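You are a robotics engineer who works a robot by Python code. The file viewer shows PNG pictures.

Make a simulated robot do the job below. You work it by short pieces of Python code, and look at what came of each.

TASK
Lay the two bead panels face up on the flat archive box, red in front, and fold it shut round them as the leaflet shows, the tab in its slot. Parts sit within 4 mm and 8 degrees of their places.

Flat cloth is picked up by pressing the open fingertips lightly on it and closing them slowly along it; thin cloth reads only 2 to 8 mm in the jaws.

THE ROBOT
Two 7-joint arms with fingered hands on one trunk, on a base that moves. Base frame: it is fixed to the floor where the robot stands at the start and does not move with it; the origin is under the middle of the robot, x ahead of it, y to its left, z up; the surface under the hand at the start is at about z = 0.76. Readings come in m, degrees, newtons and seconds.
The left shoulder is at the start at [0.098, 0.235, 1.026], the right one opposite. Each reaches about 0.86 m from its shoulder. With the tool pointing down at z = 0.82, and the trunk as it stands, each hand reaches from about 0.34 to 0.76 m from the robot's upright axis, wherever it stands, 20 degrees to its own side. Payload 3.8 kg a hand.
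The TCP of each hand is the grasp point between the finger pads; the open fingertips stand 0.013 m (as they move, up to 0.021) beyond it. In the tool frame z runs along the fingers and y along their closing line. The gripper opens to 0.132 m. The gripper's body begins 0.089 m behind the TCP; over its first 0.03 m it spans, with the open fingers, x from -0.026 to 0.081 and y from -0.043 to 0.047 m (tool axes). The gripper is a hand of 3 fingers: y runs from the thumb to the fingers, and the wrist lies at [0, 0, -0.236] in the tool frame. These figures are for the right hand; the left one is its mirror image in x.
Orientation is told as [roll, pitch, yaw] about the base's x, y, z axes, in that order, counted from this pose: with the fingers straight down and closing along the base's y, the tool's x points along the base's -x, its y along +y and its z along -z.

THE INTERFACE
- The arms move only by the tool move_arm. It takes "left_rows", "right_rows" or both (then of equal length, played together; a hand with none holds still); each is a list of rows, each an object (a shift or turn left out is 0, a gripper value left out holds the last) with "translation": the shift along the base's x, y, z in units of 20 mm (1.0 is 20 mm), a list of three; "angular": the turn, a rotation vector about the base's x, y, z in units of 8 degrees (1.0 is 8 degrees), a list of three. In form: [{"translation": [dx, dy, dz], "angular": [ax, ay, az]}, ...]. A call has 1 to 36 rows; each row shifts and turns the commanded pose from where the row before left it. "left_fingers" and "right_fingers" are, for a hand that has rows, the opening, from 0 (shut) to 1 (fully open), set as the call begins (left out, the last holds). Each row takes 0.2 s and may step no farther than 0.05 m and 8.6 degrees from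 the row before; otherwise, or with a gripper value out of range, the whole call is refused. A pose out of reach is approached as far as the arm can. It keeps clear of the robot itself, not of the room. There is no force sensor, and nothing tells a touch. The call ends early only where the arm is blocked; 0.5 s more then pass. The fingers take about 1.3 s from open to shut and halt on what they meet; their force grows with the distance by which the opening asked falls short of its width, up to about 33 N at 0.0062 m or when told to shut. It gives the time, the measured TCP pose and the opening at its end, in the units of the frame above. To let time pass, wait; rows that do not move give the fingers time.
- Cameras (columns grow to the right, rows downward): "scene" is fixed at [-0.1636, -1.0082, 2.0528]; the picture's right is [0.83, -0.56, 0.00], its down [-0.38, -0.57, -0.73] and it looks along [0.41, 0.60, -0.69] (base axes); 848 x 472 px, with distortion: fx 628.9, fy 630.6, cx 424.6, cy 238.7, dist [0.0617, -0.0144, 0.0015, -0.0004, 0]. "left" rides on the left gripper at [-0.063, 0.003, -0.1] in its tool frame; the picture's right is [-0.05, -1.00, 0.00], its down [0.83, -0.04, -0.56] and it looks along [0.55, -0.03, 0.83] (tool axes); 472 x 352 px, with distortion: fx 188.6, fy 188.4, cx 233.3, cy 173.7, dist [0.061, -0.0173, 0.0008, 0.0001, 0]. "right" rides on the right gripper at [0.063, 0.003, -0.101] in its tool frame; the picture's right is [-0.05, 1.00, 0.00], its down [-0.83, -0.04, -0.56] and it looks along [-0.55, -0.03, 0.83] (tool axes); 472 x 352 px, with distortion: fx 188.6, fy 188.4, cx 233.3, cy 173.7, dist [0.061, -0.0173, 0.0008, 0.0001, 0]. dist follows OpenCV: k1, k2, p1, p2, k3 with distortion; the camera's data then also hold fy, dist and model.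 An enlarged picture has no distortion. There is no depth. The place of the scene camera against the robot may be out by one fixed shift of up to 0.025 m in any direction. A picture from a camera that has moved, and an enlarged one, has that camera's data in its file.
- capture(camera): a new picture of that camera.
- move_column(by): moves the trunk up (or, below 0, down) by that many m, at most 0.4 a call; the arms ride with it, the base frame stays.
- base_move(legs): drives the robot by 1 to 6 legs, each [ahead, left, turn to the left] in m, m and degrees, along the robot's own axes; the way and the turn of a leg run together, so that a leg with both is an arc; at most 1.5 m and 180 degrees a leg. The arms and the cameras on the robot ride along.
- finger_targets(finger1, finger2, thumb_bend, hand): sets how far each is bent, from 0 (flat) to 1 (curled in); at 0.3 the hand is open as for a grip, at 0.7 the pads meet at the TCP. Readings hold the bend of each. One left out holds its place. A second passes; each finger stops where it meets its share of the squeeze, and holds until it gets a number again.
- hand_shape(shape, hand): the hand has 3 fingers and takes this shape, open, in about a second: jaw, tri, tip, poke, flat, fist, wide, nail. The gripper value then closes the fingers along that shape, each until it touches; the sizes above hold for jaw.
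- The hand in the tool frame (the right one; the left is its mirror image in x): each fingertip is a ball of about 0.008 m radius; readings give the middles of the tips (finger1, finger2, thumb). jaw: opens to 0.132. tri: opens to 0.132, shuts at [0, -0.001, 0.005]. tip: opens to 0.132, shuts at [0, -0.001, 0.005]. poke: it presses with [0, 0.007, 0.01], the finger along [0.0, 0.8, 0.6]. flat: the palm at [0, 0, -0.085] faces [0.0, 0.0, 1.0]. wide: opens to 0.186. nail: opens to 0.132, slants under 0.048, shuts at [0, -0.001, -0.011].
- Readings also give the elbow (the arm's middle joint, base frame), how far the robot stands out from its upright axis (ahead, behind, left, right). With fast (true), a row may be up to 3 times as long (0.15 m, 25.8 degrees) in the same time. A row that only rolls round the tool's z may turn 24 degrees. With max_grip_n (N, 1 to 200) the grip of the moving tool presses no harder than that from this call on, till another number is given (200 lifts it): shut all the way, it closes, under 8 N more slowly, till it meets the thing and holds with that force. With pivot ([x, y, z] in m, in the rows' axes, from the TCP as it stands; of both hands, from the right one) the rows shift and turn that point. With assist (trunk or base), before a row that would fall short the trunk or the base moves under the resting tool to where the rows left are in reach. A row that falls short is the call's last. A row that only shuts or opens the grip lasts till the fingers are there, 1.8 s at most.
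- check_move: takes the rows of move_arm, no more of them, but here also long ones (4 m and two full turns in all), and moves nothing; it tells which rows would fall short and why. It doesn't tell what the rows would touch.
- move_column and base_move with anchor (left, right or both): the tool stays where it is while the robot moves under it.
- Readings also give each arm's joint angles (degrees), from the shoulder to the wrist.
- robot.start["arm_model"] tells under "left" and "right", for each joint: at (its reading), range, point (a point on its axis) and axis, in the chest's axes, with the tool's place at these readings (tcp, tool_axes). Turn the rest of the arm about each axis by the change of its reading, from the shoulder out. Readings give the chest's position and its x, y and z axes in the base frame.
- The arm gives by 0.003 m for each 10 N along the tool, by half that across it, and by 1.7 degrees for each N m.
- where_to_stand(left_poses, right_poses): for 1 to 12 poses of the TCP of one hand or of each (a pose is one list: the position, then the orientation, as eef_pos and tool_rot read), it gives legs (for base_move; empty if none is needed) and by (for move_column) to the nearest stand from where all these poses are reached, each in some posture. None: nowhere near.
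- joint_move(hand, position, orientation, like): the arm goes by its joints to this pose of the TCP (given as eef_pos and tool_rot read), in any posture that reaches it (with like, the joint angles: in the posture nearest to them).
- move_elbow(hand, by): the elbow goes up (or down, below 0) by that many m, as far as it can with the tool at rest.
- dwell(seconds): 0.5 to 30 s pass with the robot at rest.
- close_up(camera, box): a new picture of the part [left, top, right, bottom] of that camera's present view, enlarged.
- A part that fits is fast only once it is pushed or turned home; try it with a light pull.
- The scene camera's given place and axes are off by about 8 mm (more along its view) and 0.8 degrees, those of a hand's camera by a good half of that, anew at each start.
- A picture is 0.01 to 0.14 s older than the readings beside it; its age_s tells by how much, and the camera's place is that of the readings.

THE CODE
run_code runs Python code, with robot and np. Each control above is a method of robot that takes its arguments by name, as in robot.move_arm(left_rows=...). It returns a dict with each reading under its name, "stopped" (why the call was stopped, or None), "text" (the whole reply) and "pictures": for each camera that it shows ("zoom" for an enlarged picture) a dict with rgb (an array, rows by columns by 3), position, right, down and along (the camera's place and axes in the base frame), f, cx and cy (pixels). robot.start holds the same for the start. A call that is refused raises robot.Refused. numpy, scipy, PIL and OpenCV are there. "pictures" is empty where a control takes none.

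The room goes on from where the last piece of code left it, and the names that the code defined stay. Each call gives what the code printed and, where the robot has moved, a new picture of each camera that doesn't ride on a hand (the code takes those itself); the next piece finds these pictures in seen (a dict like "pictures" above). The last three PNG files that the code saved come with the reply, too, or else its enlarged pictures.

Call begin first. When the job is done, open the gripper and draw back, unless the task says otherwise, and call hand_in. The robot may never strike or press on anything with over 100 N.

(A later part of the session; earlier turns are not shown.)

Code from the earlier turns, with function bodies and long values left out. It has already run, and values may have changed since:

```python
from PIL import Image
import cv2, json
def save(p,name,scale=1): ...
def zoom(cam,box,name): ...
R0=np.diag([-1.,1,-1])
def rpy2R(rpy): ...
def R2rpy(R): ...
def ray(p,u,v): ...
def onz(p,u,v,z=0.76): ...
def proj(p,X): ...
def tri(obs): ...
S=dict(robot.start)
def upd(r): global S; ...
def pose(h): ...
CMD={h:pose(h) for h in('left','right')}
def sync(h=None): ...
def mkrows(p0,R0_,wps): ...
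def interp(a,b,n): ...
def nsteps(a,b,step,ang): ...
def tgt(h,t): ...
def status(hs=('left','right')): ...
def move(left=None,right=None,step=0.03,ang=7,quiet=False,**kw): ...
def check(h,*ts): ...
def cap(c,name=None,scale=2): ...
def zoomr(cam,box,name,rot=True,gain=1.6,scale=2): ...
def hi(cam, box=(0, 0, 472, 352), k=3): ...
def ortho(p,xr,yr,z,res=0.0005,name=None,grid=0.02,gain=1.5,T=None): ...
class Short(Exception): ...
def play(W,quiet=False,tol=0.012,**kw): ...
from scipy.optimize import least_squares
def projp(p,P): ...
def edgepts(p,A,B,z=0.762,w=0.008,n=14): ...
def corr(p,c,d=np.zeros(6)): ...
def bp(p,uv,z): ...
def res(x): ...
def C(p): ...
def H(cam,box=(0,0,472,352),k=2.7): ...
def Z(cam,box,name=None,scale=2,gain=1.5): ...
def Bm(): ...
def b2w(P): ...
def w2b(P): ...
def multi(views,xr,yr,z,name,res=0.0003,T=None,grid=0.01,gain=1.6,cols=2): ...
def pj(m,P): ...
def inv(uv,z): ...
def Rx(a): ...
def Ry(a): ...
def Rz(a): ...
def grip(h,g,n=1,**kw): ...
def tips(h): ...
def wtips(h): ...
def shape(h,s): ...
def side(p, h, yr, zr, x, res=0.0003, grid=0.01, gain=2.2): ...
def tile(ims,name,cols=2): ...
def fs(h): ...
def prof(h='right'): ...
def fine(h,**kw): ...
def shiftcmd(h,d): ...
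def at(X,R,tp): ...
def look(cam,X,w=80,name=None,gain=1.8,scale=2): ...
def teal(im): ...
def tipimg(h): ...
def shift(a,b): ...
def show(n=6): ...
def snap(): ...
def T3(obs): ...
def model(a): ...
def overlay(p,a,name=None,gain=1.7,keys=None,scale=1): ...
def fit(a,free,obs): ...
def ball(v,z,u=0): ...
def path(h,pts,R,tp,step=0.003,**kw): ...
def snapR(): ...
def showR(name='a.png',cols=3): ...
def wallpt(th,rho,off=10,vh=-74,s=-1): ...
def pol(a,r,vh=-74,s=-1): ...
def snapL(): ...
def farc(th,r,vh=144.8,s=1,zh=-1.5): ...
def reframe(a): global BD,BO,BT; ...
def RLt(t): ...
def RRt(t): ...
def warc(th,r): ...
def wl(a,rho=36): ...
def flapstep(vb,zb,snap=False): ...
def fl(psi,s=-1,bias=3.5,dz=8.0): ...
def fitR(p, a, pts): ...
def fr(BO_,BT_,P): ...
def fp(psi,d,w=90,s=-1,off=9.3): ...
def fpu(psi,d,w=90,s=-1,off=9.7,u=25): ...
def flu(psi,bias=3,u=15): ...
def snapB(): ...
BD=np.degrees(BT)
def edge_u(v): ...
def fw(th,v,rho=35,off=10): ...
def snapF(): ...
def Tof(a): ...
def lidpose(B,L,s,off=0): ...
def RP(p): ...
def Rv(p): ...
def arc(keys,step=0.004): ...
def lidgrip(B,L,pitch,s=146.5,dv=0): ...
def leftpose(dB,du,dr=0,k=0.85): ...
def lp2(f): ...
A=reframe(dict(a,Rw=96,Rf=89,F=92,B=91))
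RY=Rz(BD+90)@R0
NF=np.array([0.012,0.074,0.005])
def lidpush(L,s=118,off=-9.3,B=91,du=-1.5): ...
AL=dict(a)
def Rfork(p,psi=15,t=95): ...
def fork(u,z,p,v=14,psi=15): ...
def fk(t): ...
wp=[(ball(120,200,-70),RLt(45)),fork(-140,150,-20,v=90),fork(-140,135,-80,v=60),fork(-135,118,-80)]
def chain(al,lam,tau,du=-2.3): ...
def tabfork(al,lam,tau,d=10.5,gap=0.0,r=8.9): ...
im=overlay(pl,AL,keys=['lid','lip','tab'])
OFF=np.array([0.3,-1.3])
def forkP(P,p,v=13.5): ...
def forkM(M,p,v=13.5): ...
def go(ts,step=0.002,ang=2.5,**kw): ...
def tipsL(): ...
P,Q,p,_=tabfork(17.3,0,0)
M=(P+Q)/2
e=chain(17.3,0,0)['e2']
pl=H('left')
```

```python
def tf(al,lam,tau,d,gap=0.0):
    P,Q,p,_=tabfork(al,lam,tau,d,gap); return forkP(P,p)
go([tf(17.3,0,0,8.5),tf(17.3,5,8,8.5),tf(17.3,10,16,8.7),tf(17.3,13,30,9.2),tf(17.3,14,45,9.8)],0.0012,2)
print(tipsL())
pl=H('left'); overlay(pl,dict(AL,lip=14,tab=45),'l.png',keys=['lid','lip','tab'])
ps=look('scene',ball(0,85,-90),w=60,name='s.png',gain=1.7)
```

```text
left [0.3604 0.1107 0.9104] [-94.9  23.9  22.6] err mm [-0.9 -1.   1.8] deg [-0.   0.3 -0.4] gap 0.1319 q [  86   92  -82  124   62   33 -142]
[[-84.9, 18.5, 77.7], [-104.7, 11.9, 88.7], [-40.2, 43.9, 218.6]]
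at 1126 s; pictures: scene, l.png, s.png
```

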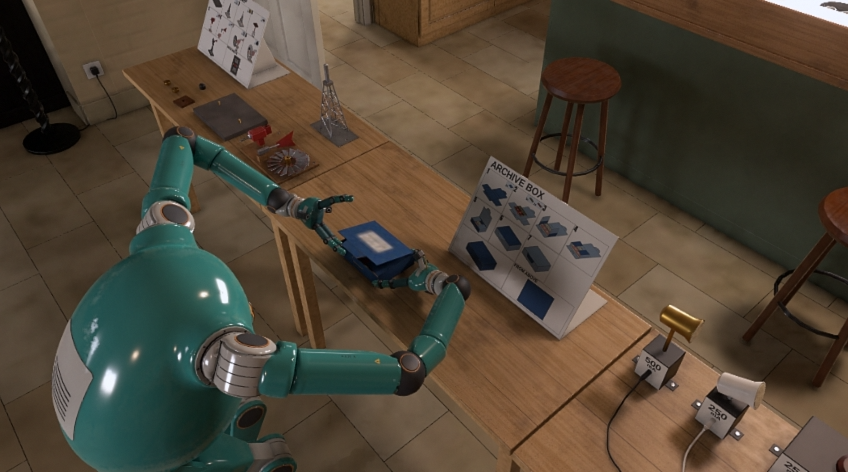

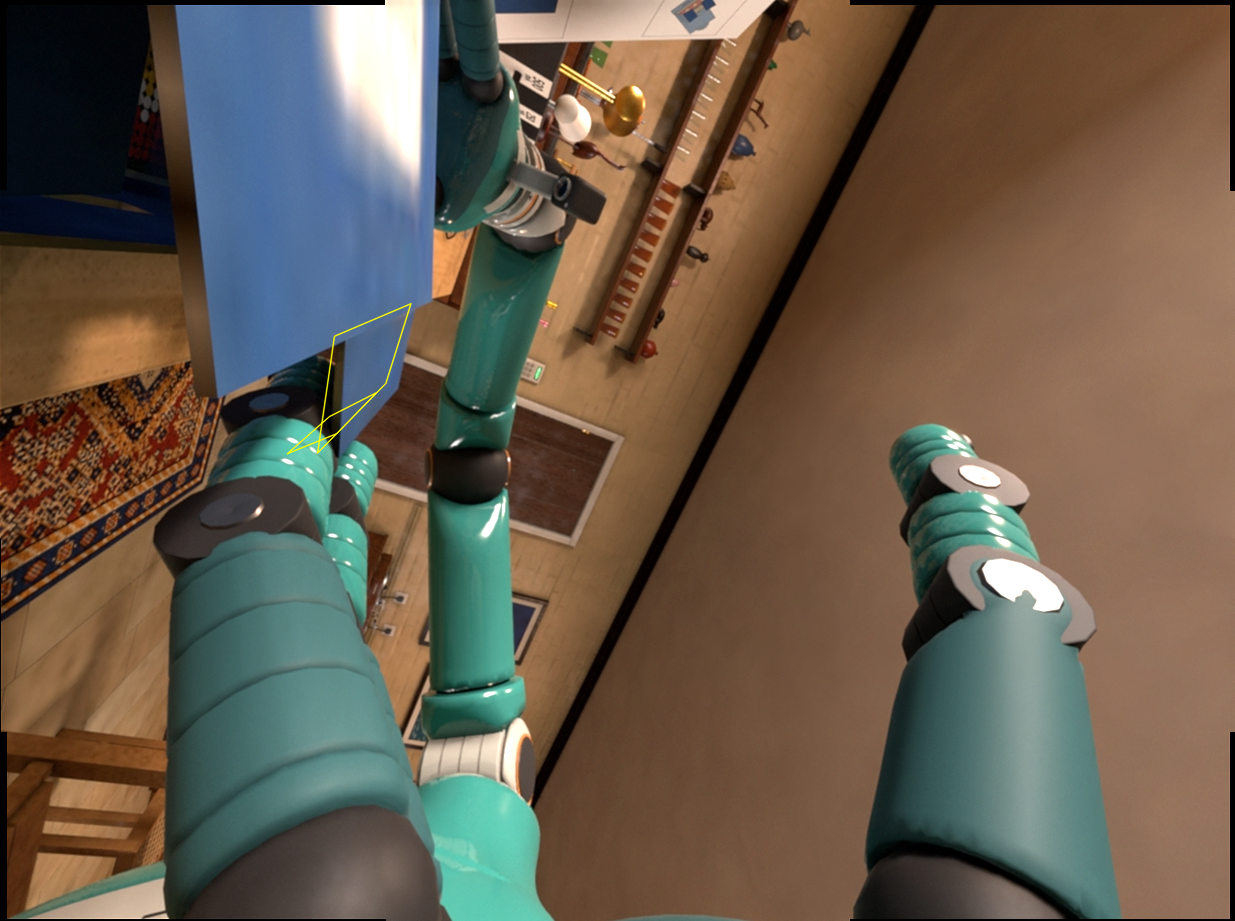

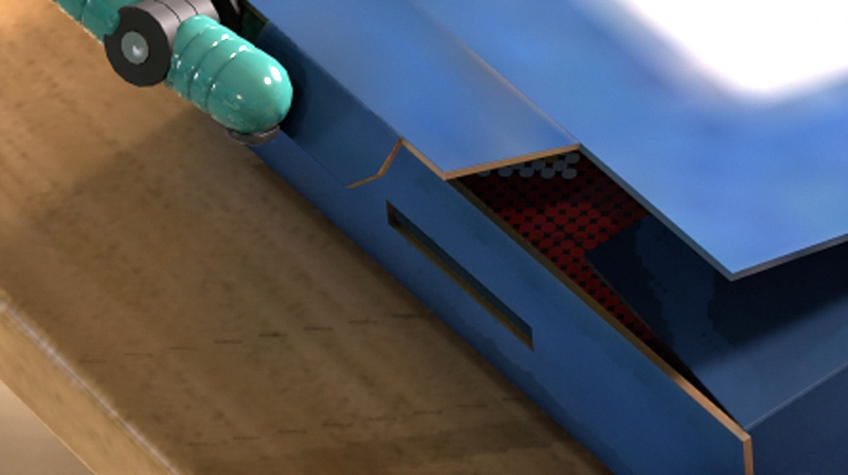

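```python
def ang(p,uv0,uv1,v0,v1,ref=(-90,88)):
    # direction angle (from +u, ccw) and length in the u-z plane of a seen edge; rays are cut with planes v=const, camera offset removed via ref
    def hit(uv,v,sh):
        X=np.array([ref[0],ref[1]],float)
        f=lambda x:proj(p,ball(v,x[1],x[0]))[0]+sh-np.array(uv)
        return least_squares(f,X).x
    sh=np.array(uv0)-proj(p,ball(v0,ref[1],ref[0]))[0]
    d=hit(uv1,v1,sh)-hit(uv0,v0,sh); return round(np.degrees(np.arctan2(d[1],d[0]))%360,1),round(np.linalg.norm(d),1)
print('lip',ang(ps,(579,147),(444,177),-41.5,-33.5),'tab',ang(ps,(401,141),(349,186),-20.5,-16),ang(ps,(401,141),(380,176),-20.5,-20.5))
go([tf(17.3,13,60,10.2),tf(18,12,75,10.5),tf(19,11,90,10.5)],0.0008,2)
print(tipsL())
pl=H('left'); overlay(pl,dict(AL,lid=70,lip=11,tab=90),'l.png',keys=['lid','lip','tab'])
ps=look('scene',ball(0,85,-90),w=60,name='s.png',gain=1.7)
```

```text
lip (np.float64(172.4), np.float64(25.4)) tab (np.float64(222.8), np.float64(13.2)) (np.float64(226.0), np.float64(7.9))
left [0.3446 0.1032 0.9161] [-94.9   4.5  23. ] err mm [ 0.2 -0.1  1.1] deg [-0.   0.4  0. ] gap 0.1312 q [  85   93  -80  127   62   32 -163]
[[-76.5, 19.2, 82.2], [-99.3, 13.0, 83.2], [-80.5, 32.5, 230.5]]
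at 1132 s; pictures: scene, l.png, s.png
```

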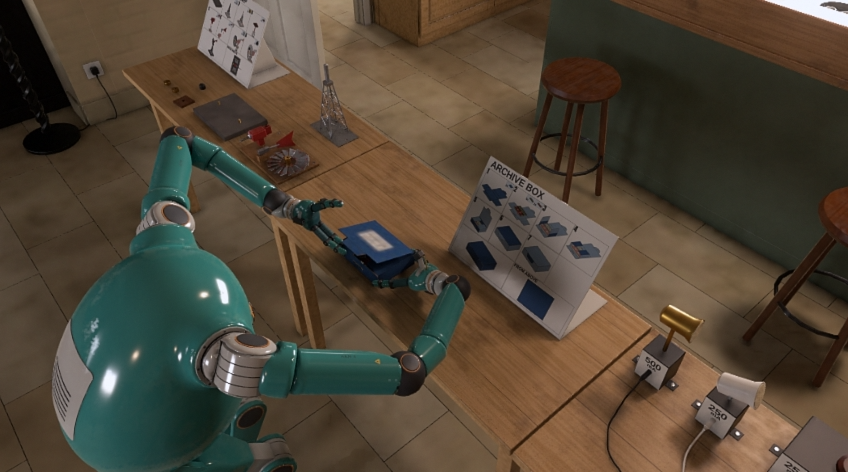

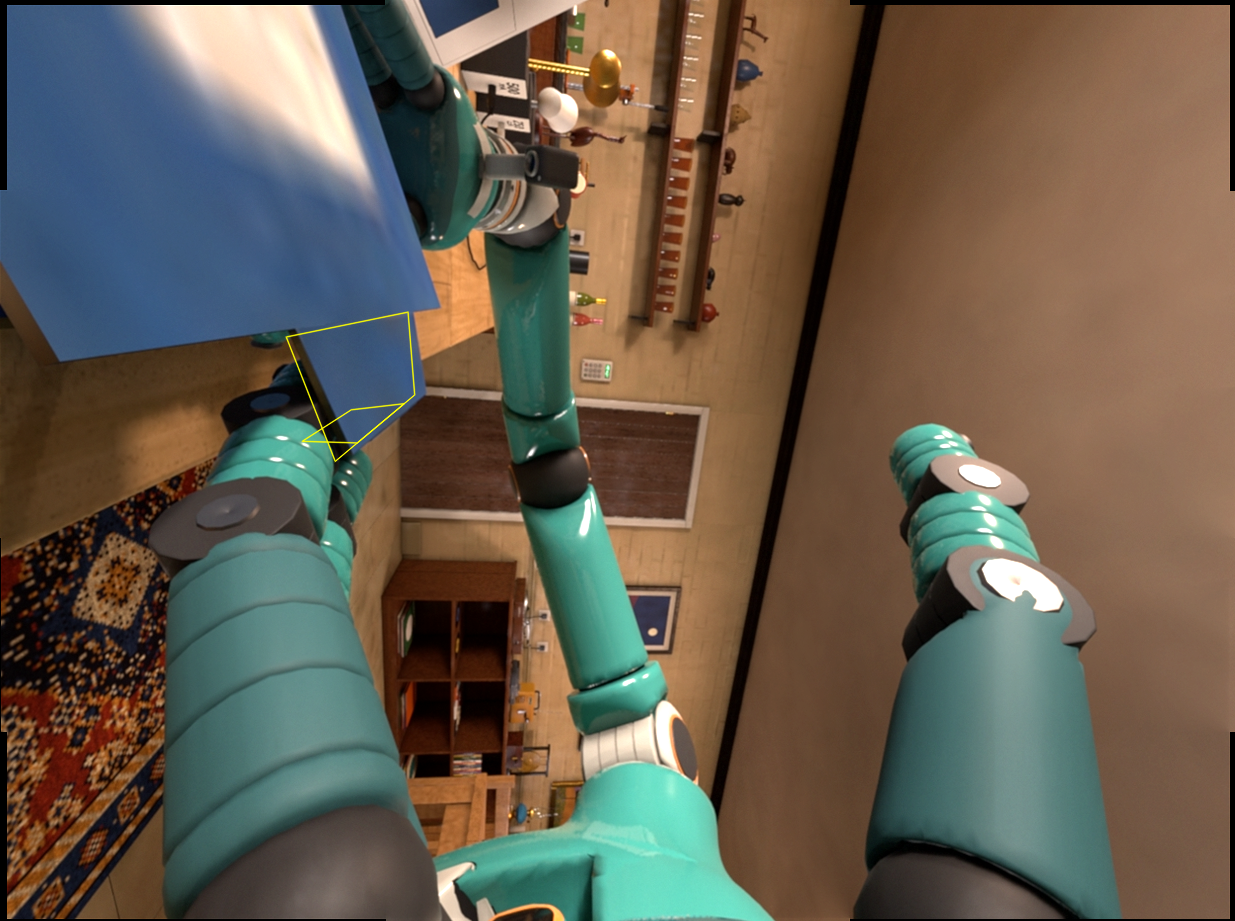

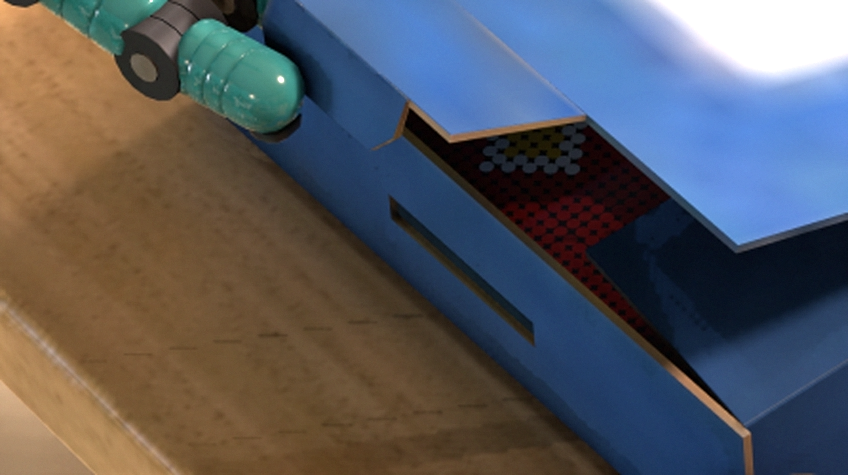

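```python
print('lip',ang(ps,(586,118),(450,138),-41.5,-33.5),'tab',ang(ps,(408,102),(374,149),-20.5,-16),ang(ps,(408,102),(398,135),-20.5,-20.5))
# place of T relative to the front wall's top right corner
def where(p,uv,v,uvr,vr,ref):
    sh=np.array(uvr)-proj(p,ball(vr,ref[1],ref[0]))[0]
    return np.round(least_squares(lambda x:proj(p,ball(v,x[1],x[0]))[0]+sh-np.array(uv),[-90,88]).x,1)
REF=((749,432),-90.4,(-66,44.4))
for n,uv,v in (('lidcorner',(739,248),-87.5),('H',(586,118),-41.5),('T',(450,138),-33.5),('T',(408,102),-20.5),('E',(374,149),-16),('slot top',(533,322),-23.5)): print(n,where(ps,uv,v,*REF))
print(chain(19,11,90))
```

```text
lip (np.float64(166.5), np.float64(25.9)) tab (np.float64(245.1), np.float64(13.5)) (np.float64(246.5), np.float64(7.5))
lidcorner [-63.4  90.7]
H [-63.   89.7]
T [-88.5  95.8]
T [-88.4  95.4]
E [-94.1  83.2]
slot top [-66.6  21.6]
{'K': array([62.3972, 45.993 ]), 'H': array([-63.8295,  89.4563]), 'T': array([-89.5765,  93.0748]), 'E': array([-91.5249,  79.2111]), 'e1': array([-0.9455,  0.3256]), 'n1': array([-0.3256, -0.9455]), 'e2': array([-0.9903,  0.1392]), 'n2': array([-0.1392, -0.9903]), 'e3': array([-0.1392, -0.9903]), 'n3': array([ 0.9903, -0.1392])}
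at 1132 s; pictures: none, as the robot has not moved
```

```python
def pushP(al,lam,tau,d,r=8.9):
    c=chain(al,lam,tau); return c['T']+d*c['e3']-r*c['n3']
print([np.round(pushP(*k),1) for k in ((19.5,7,82,14),(20,9,95,12.3),(21,9,105,11))])
go([forkP((-99.3,83.8),-12),forkP(pushP(19.8,8,88,13),-17),forkP(pushP(20.5,9,100,11.3),-20)],0.0007,1.5)
print(tipsL())
ps=look('scene',ball(0,85,-90),w=60,name='s.png',gain=1.7)
```

```text
[array([-102.1,   86.2]), array([-98.7,  85.3]), array([-96. ,  87.8])]
left [0.3643 0.1108 0.9118] [-94.8  20.4  22.6] err mm [-0.1 -0.3  1.3] deg [ 0.   0.4 -0.4] gap 0.1319 q [  86   92  -82  123   61   33 -145]
[[-75.8, 18.9, 79.0], [-98.2, 12.3, 86.5], [-40.4, 42.2, 221.7]]
at 1139 s; pictures: scene, s.png
```

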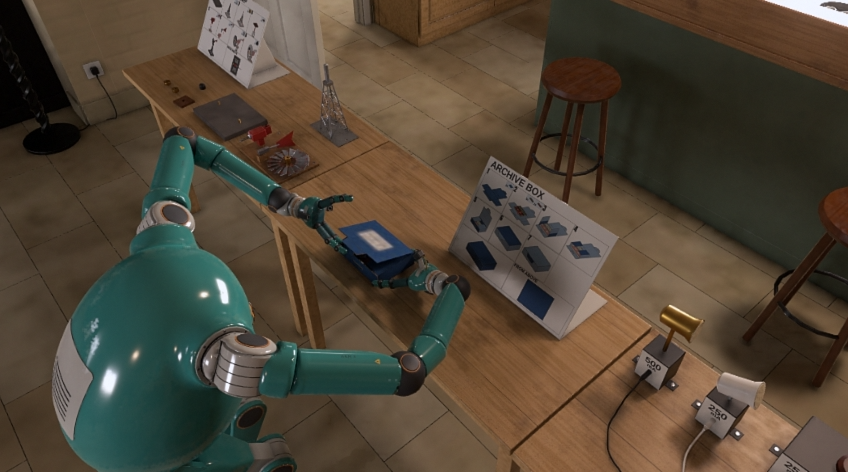

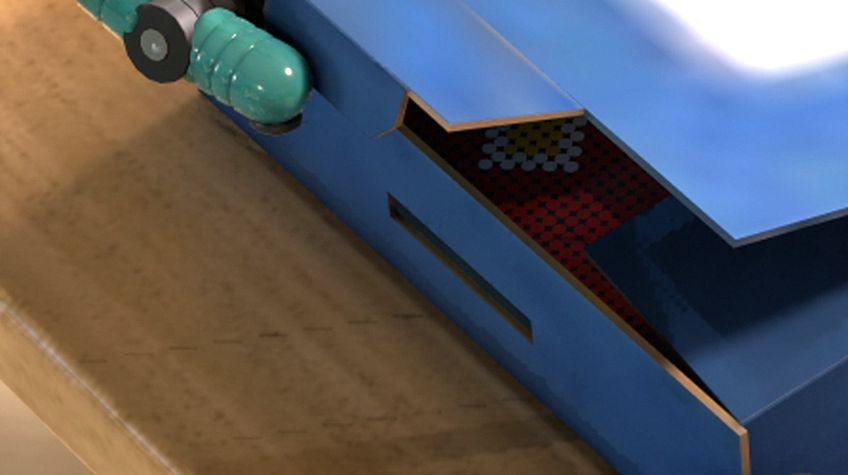

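```python
def meas(ps,Hh,T1,T2,Cc,E,ref):
    REF=(ref,-90.4,(-66,44.4))
    l=ang(ps,Hh,T1,-41.5,-33.5); t1=ang(ps,T2,E,-20.5,-16); t2=ang(ps,T2,Cc,-20.5,-20.5)
    print('lip dir',l,'tab dir',t1,t2,'tau',round(t1[0]-l[0],1),'H',where(ps,Hh,-41.5,*REF),'T',where(ps,T2,-20.5,*REF),'E',where(ps,E,-16,*REF))
meas(ps,(584,112),(450,128),(407,93),(399,126),(376,138),(745,430))
print(w2b(CMD['left'][0]+CMD['left'][1]@NF)*1000-[0,0,760.2], S['left_fingertips'])
```

```text
lip dir (np.float64(164.7), np.float64(25.5)) tab dir (np.float64(247.8), np.float64(13.2)) (np.float64(250.6), np.float64(7.6)) tau 83.1 H [-62.4  90.4] T [-87.6  96.7] E [-92.5  84.6]
[-97.0193  13.5     85.5661] [[-0.0121, 0.0737, 0.0054], [0.0124, 0.0748, 0.006], [0.0, -0.0747, 0.0042]]
at 1139 s; pictures: none, as the robot has not moved
```

```python
go([forkP((-93.3,86.5),-22)],0.0005,1.5)
print(tipsL())
ps=look('scene',ball(0,85,-90),w=60,name='s.png',gain=1.7)
```

```text
left [0.3712 0.1122 0.9121] [-94.5  22.   22.9] err mm [ 0.7 -0.4  3.2] deg [ 0.4  0.2 -0.3] gap 0.1317 q [  88   91  -83  122   61   33 -143]
[[-70.8, 19.1, 79.6], [-92.9, 13.7, 88.6], [-31.4, 42.9, 221.3]]
at 1142 s; pictures: scene, s.png
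```

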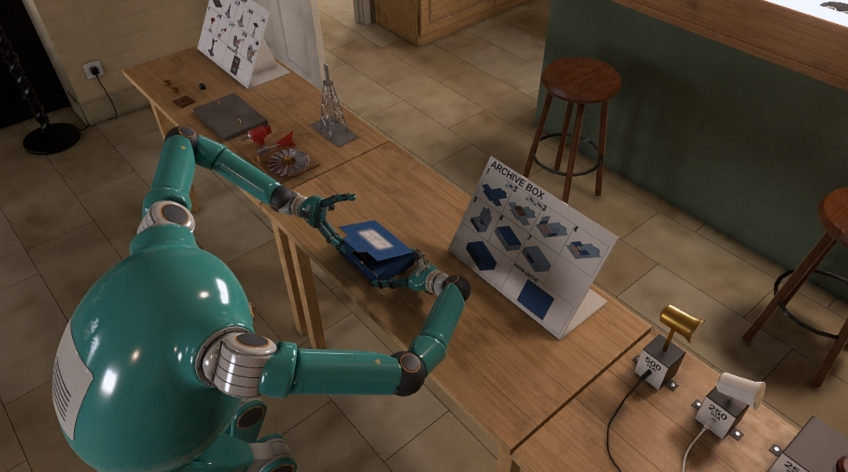

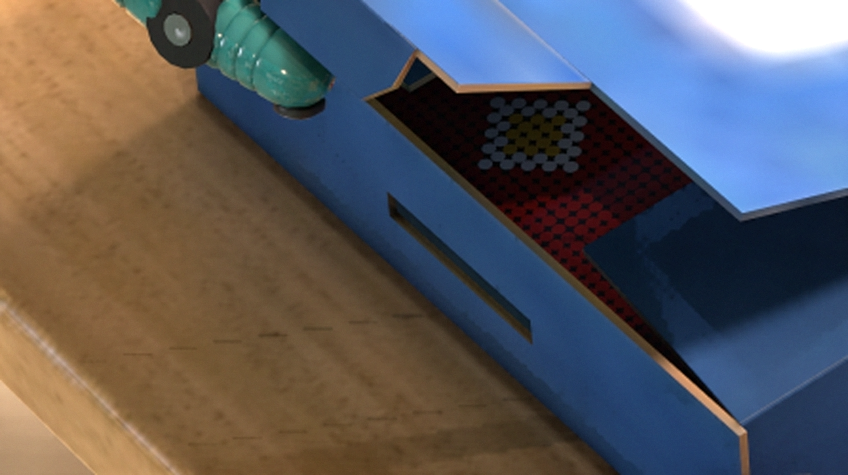

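```python
meas(ps,(590,86),(457,90),(415,52),(397,88),(366,99),(745,430))
go([forkP((-99,78),-16),forkP((-101,74),-14),forkP((-112,72),-14,v=55),forkP((-135,90),-14,v=100)],0.004,3)
move(left=(ball(150,200,-110),Rz(BD+15)@Ry(30)@Rx(-60)@R0))
move(left=(ball(100,190,-80),Rz(BD+50)@Rx(-15)@R0))
move(left=(ball(20,170,-60),RY))
pl=H('left'); overlay(pl,dict(AL,lip=0,tab=62),'l.png',keys=['lid','lip','tab'])
ps=look('scene',ball(0,85,-90),w=60,name='s.png',gain=1.7)
```

```text
lip dir (np.float64(158.3), np.float64(26.0)) tab dir (np.float64(227.7), np.float64(13.4)) (np.float64(232.9), np.float64(8.0)) tau 69.4 H [-60.6  96.1] T [-84.9 105.9] E [-93.8  96. ]
left [0.3087 0.1887 0.9188] [-94.6  14.4  23. ] err mm [-0.  -0.1  1.7] deg [ 0.2  0.5 -0.1] gap 0.1317 q [  80  108  -83  127   50   46 -142]
left [0.3035 0.2211 0.9617] [-59.7  30.   23.4] err mm [-0.1  1.3  1.5] deg [0.2 0.1 0.3] gap 0.1317 q [ 85 113 -59 116  -9  54 -52]
left [0.341  0.1751 0.953 ] [-14.6   0.3  58.2] err mm [0.7 0.7 2.8] deg [-0.   0.5  0.2] gap 0.1317 q [117  80 -57 119 -78  92  38]
left [0.3702 0.0994 0.9345] [ 0.5 -0.2 98.4] err mm [-1.   1.4  4.3] deg [0.1 0.5 0.4] gap 0.1317 q [126  57 -68  97 -76 101  79]
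at 1154 s; pictures: scene, l.png, s.png
```

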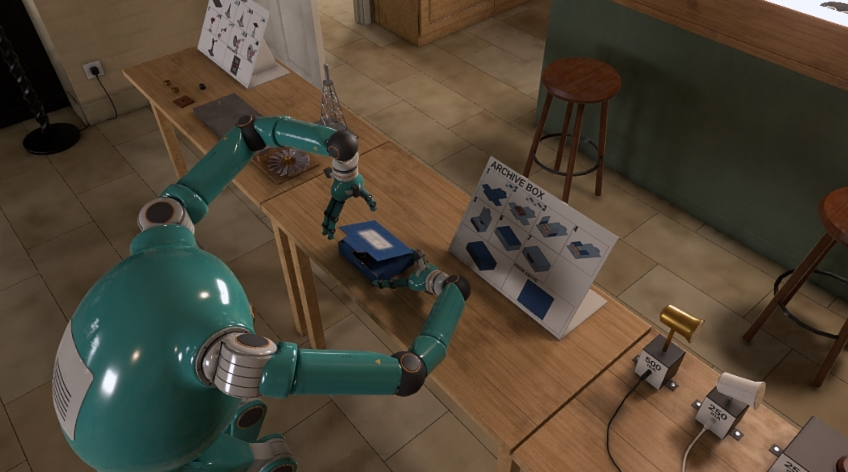

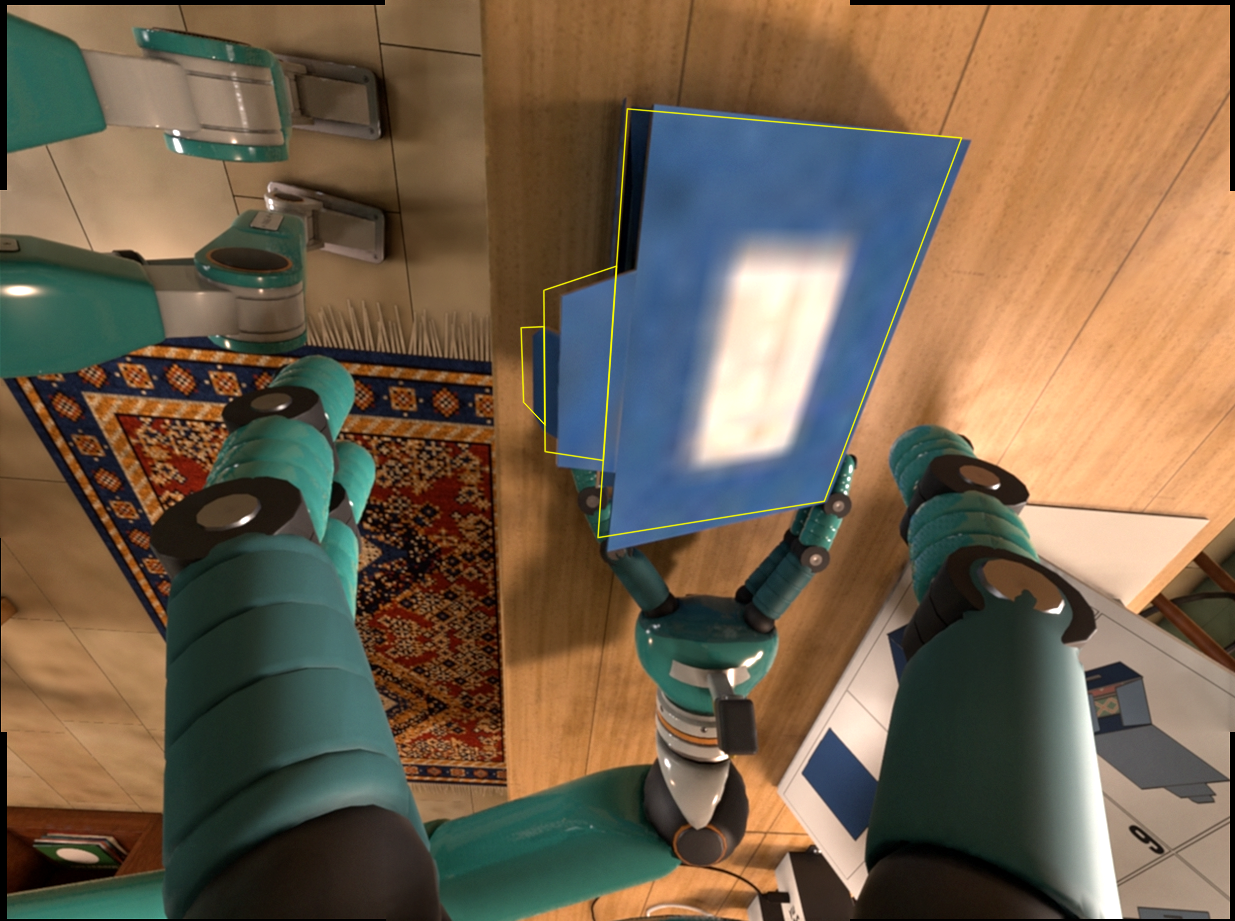

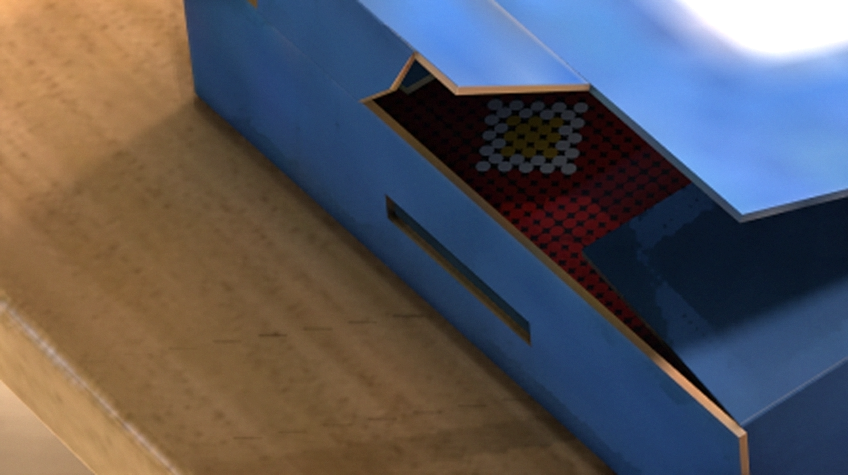

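```python
r=upd(robot.finger_targets(finger1=0.47,finger2=0.47,thumb_bend=0.47,hand='left')); print(S['left_fingertips'],S['left_bend'],S['left_shape'])
ft=np.array(S['left_fingertips']); PF=np.array([0.012,ft[:2,1].mean(),ft[:2,2].mean()]); PT=ft[2]*[0,1,1]
def vpose(P,gam,v=8): return at(ball(v,P[1]-1.5,P[0]),Rv(gam)@RY,PF)
def vth(P,gam):
    t=vpose(P,gam); return np.round(w2b(t[0]+t[1]@PT)*1000-[0,0,760.2-1.5],1)
print(vth((-120,39),13))
go([vpose((-128,110),13)],0.015,5)
go([vpose((-124,70),13),vpose((-122,42),13)],0.004)
print(tipsL())
pl=H('left'); overlay(pl,dict(AL,lid=86,lip=0,tab=66),'l.png',keys=['lid','lip','tab'])
pr=H('right'); overlay(pr,dict(A,lid=86,lip=0,tab=66),'r.png',keys=['lid','lip','tab'])
ps=look('scene',ball(0,50,-90),w=60,name='s.png',gain=1.7)
```

```text
[[-0.012, 0.0682, 0.0071], [0.0116, 0.0669, 0.007], [0.0007, -0.074, 0.0043]] [0.34, 0.34, 0.32] fingers
[17.3 20.  73.5]
left [0.368  0.097  0.8936] [-12.6   0.2  98.3] err mm [ 0.5 -0.5  2.8] deg [-0.3  0.4  0.3] gap 0.1185 q [123  60 -70 112 -89  94  88]
left [0.3744 0.0982 0.8265] [-12.6   0.1  98.3] err mm [ 1.  -0.1  3.7] deg [-0.2  0.4  0.3] gap 0.0924 q [117  58 -75 113 -97  88  89]
[[-105.4, 31.6, 48.4], [-105.7, 7.7, 48.1], [-2.9, 19.6, 72.3]]
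at 1161 s; pictures: scene, l.png, r.png, s.png
```

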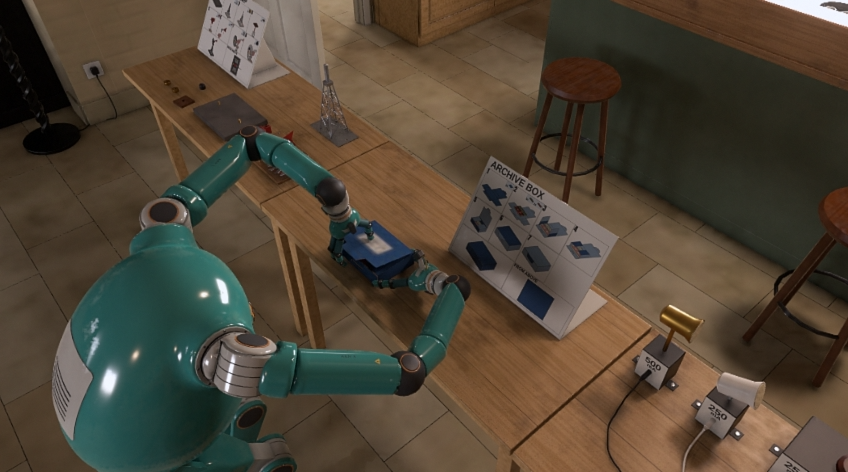

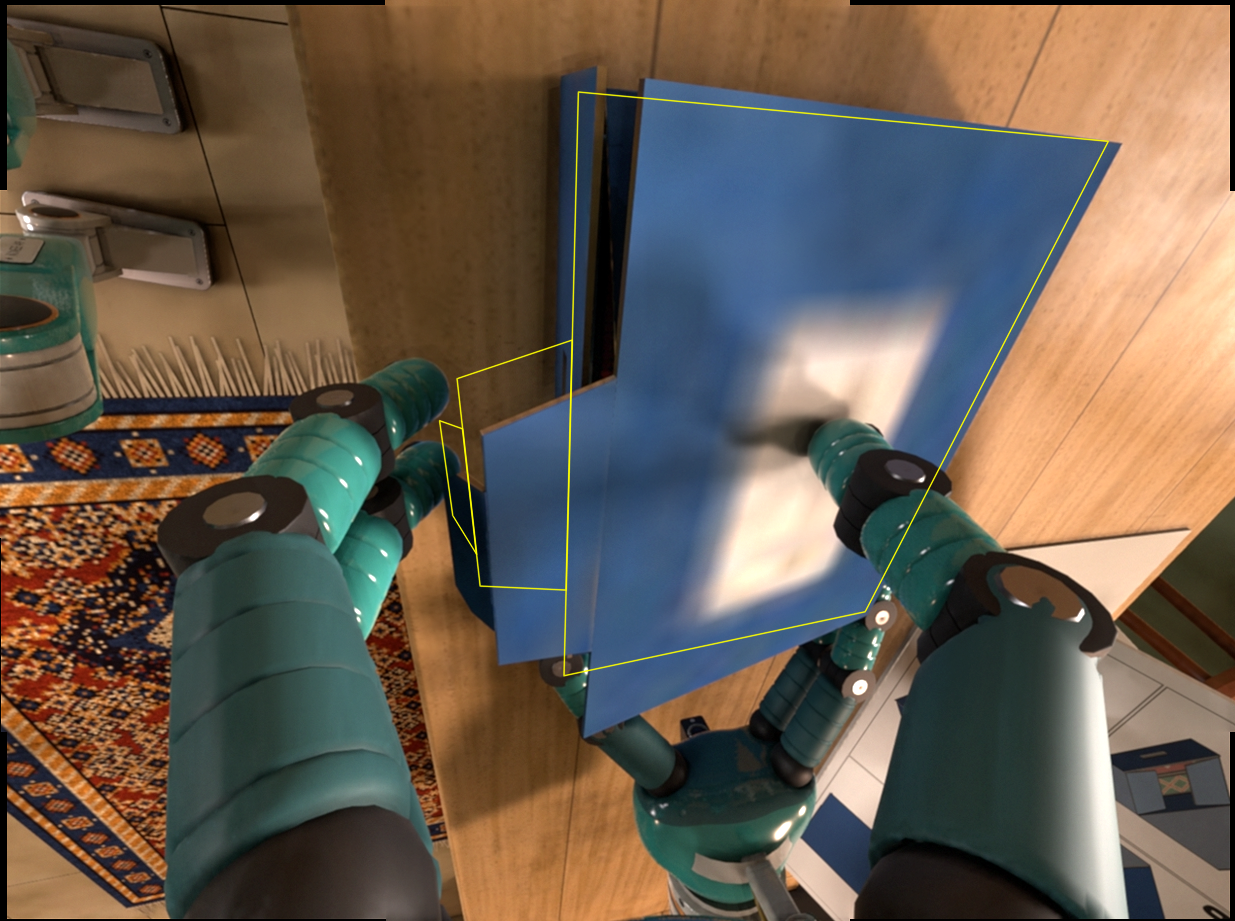

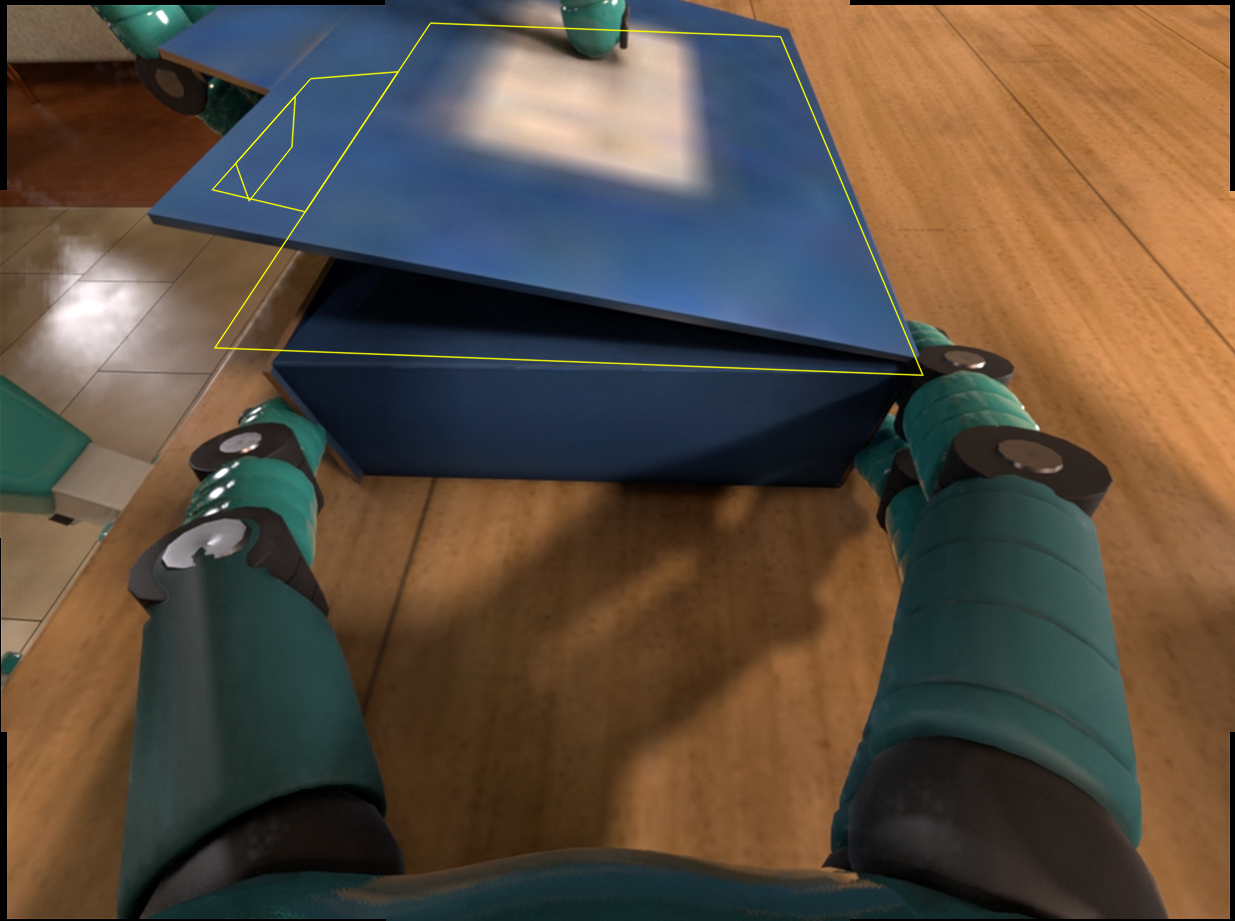

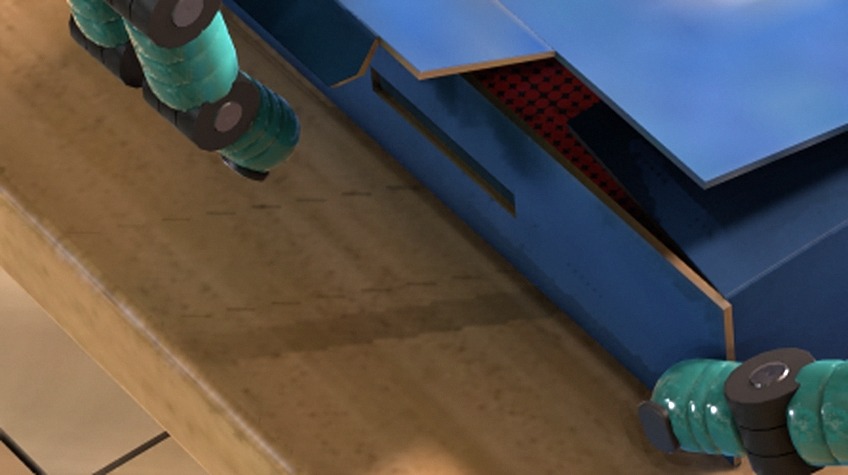

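```python
p,R=CMD['left']; move(left=(p+ball(0,0,-14)-ball(0,0,0),R),step=0.004)
for i in range(3):
    upd(robot.dwell(seconds=1.5)); print(S['left_fingertips'],S['left_bend'],S['right_finger_gap'])
print(tipsL())
```

```text
left [0.3597 0.0973 0.8258] [-12.7   0.1  98.3] err mm [0.1 0.9 3. ] deg [-0.1  0.3  0.3] gap 0.0907 q [116  59 -75 116 -97  88  92]
[[-0.0121, 0.0513, 0.0069], [0.0118, 0.0518, 0.0071], [0.0003, -0.0492, 0.0046]] [0.43, 0.43, 0.44] 0.1287
[[-0.0121, 0.0513, 0.0069], [0.0118, 0.0518, 0.0071], [0.0001, -0.0471, 0.0036]] [0.43, 0.43, 0.46] 0.1287
[[-0.0121, 0.0513, 0.0069], [0.0118, 0.0518, 0.0071], [-0.0005, -0.0464, 0.004]] [0.43, 0.43, 0.46] 0.1287
[[-119.6, 32.6, 47.8], [-119.9, 8.7, 47.5], [-24.8, 21.6, 71.9]]
at 1166 s; pictures: scene
```

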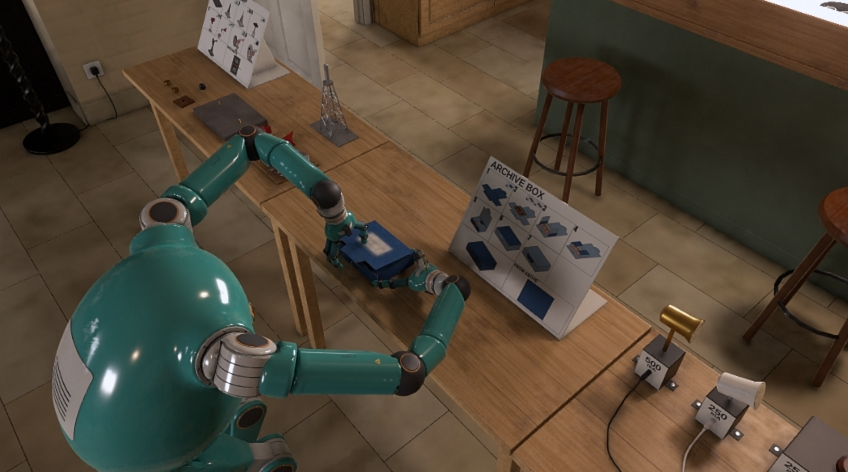

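```python
ft=np.array(S['left_fingertips']); PF=np.array([0.012,ft[:2,1].mean(),ft[:2,2].mean()]); PT=ft[2]*[0,1,1]
OZ=3.0
def vpose(P,gam,v=7.5): return at(ball(v,P[1]-OZ,P[0]),Rv(gam)@RY,PF)
def vth(P,gam):
    t=vpose(P,gam); return np.round(w2b(t[0]+t[1]@PT)*1000-[0,0,760.2-OZ],1)
print(vth((-118,37),11))
go([vpose((-121,42),11.5),vpose((-118,37),11)],0.002)
print(tipsL(),S['left_bend'])
pl=H('left'); overlay(pl,dict(AL,lid=87,lip=0,tab=66),'l.png',keys=['lid','lip','tab'])
pr=H('right'); overlay(pr,dict(A,lid=87,lip=0,tab=66),'r.png',keys=['lid','lip','tab'])
ps=look('scene',ball(0,50,-90),w=60,name='s.png',gain=1.7)
```

```text
[-22.4  19.5  58.6]
left [0.3627 0.0983 0.8133] [-10.9  -0.1  98.4] err mm [0.1 2.  2.4] deg [0.1 0.1 0.4] gap 0.0845 q [115  58 -75 114 -97  88  90]
[[-117.5, 33.2, 36.6], [-117.8, 9.3, 36.3], [-21.7, 21.4, 59.1]] [0.43, 0.43, 0.45]
at 1168 s; pictures: scene, l.png, r.png, s.png
```

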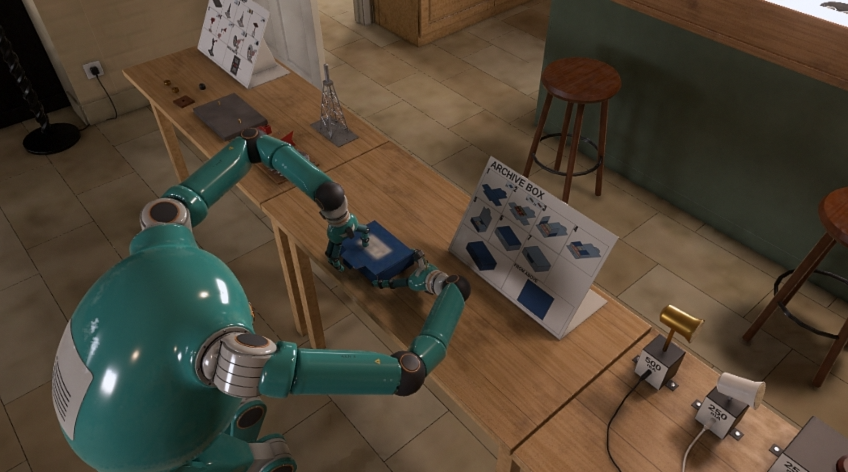

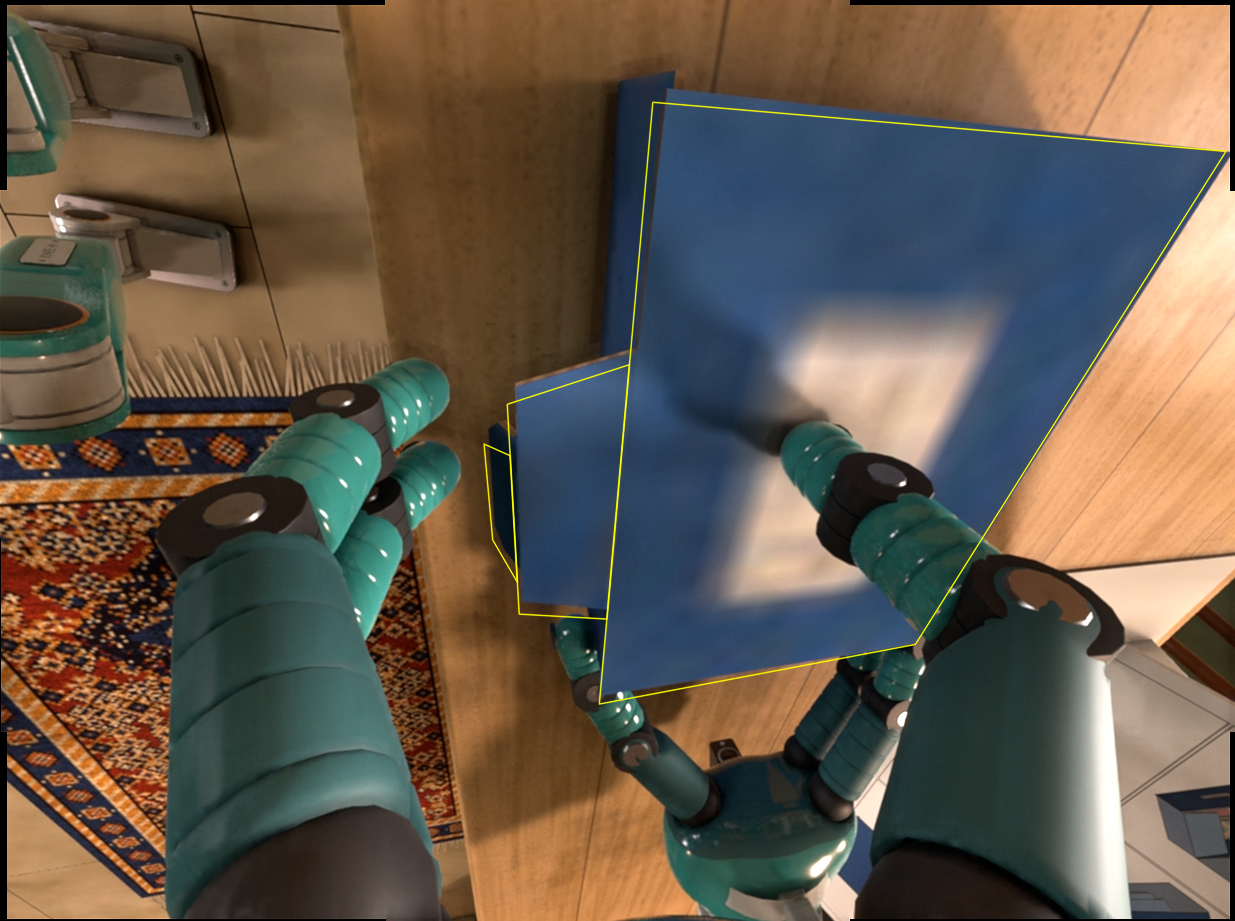

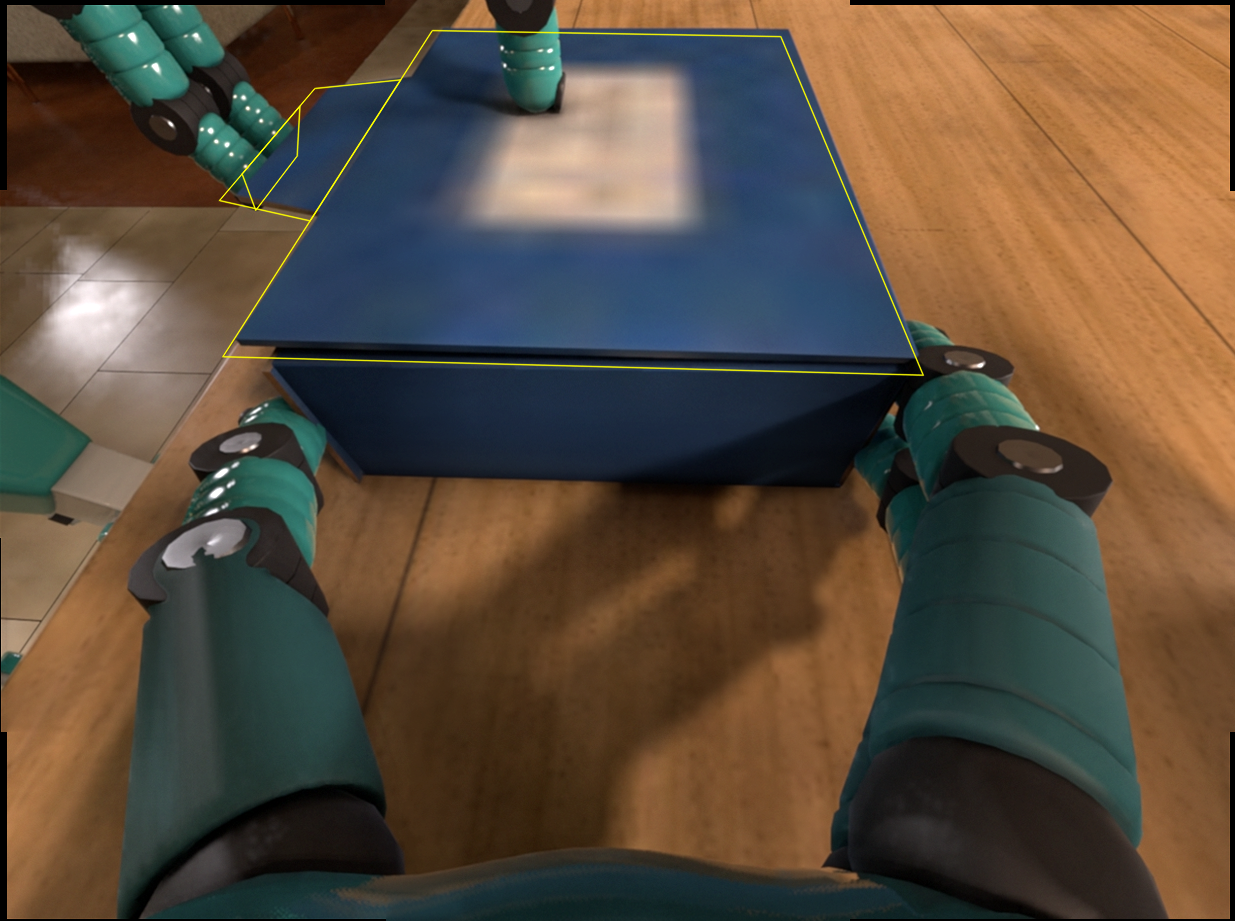

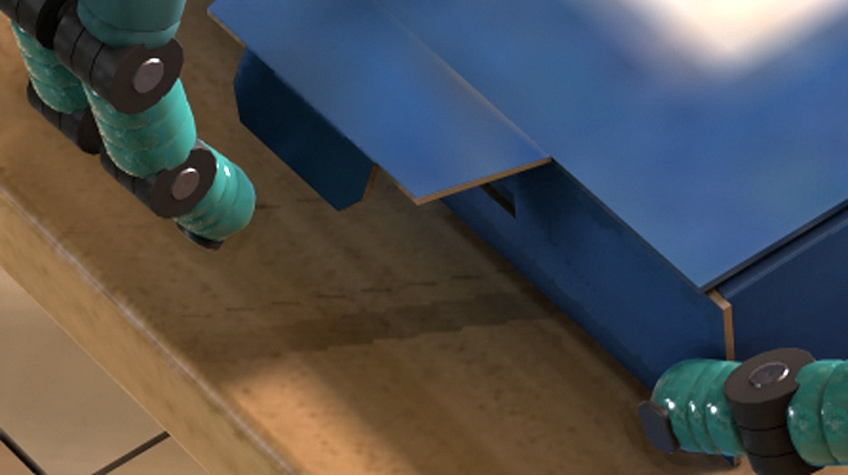

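```python
meas(ps,(551,160),(417,203),(376,166),(364,197),(340,210),(730,306))
OZ=2.6
def vp(P,zt=58.8,v=8.5):
    g=least_squares(lambda g:vth(P,g[0])[2]*0+ (w2b(vpose(P,g[0])[0]+vpose(P,g[0])[1]@PT)[2]*1000-760.2+OZ-zt),[10.]).x[0]
    return vpose(P,g,v)
go([vp((-110,42))],0.002)
go([vp((-106,41.3)),vp((-100,39.3))],0.0006,1)
print(tipsL(),S['left_bend'])
ps=look('scene',ball(0,50,-90),w=60,name='s.png',gain=1.7)
pz=look('left',ball(20,45,-92),w=110,name='l.png',gain=2.2)
```

```text
lip dir (np.float64(180.2), np.float64(25.3)) tab dir (np.float64(241.5), np.float64(12.7)) (np.float64(240.8), np.float64(6.9)) tau 61.3 H [-69.8  48.4] T [-95.6  48.5] E [-101.9   37.1]
left [0.3714 0.0984 0.8165] [-8.   0.3 98.2] err mm [ 0.2 -0.1  2.7] deg [-0.3  0.1  0.2] gap 0.0845 q [115  58 -74 110 -94  88  86]
left [0.3822 0.1001 0.8169] [-9.6  0.1 98.1] err mm [1.5 0.3 4.4] deg [-0.1  0.1  0.1] gap 0.0839 q [115  58 -74 109 -95  88  86]
[[-98.3, 32.5, 41.3], [-97.0, 8.4, 44.1], [-2.7, 21.1, 60.1]] [0.43, 0.45, 0.46]
at 1174 s; pictures: scene, s.png, l.png
```

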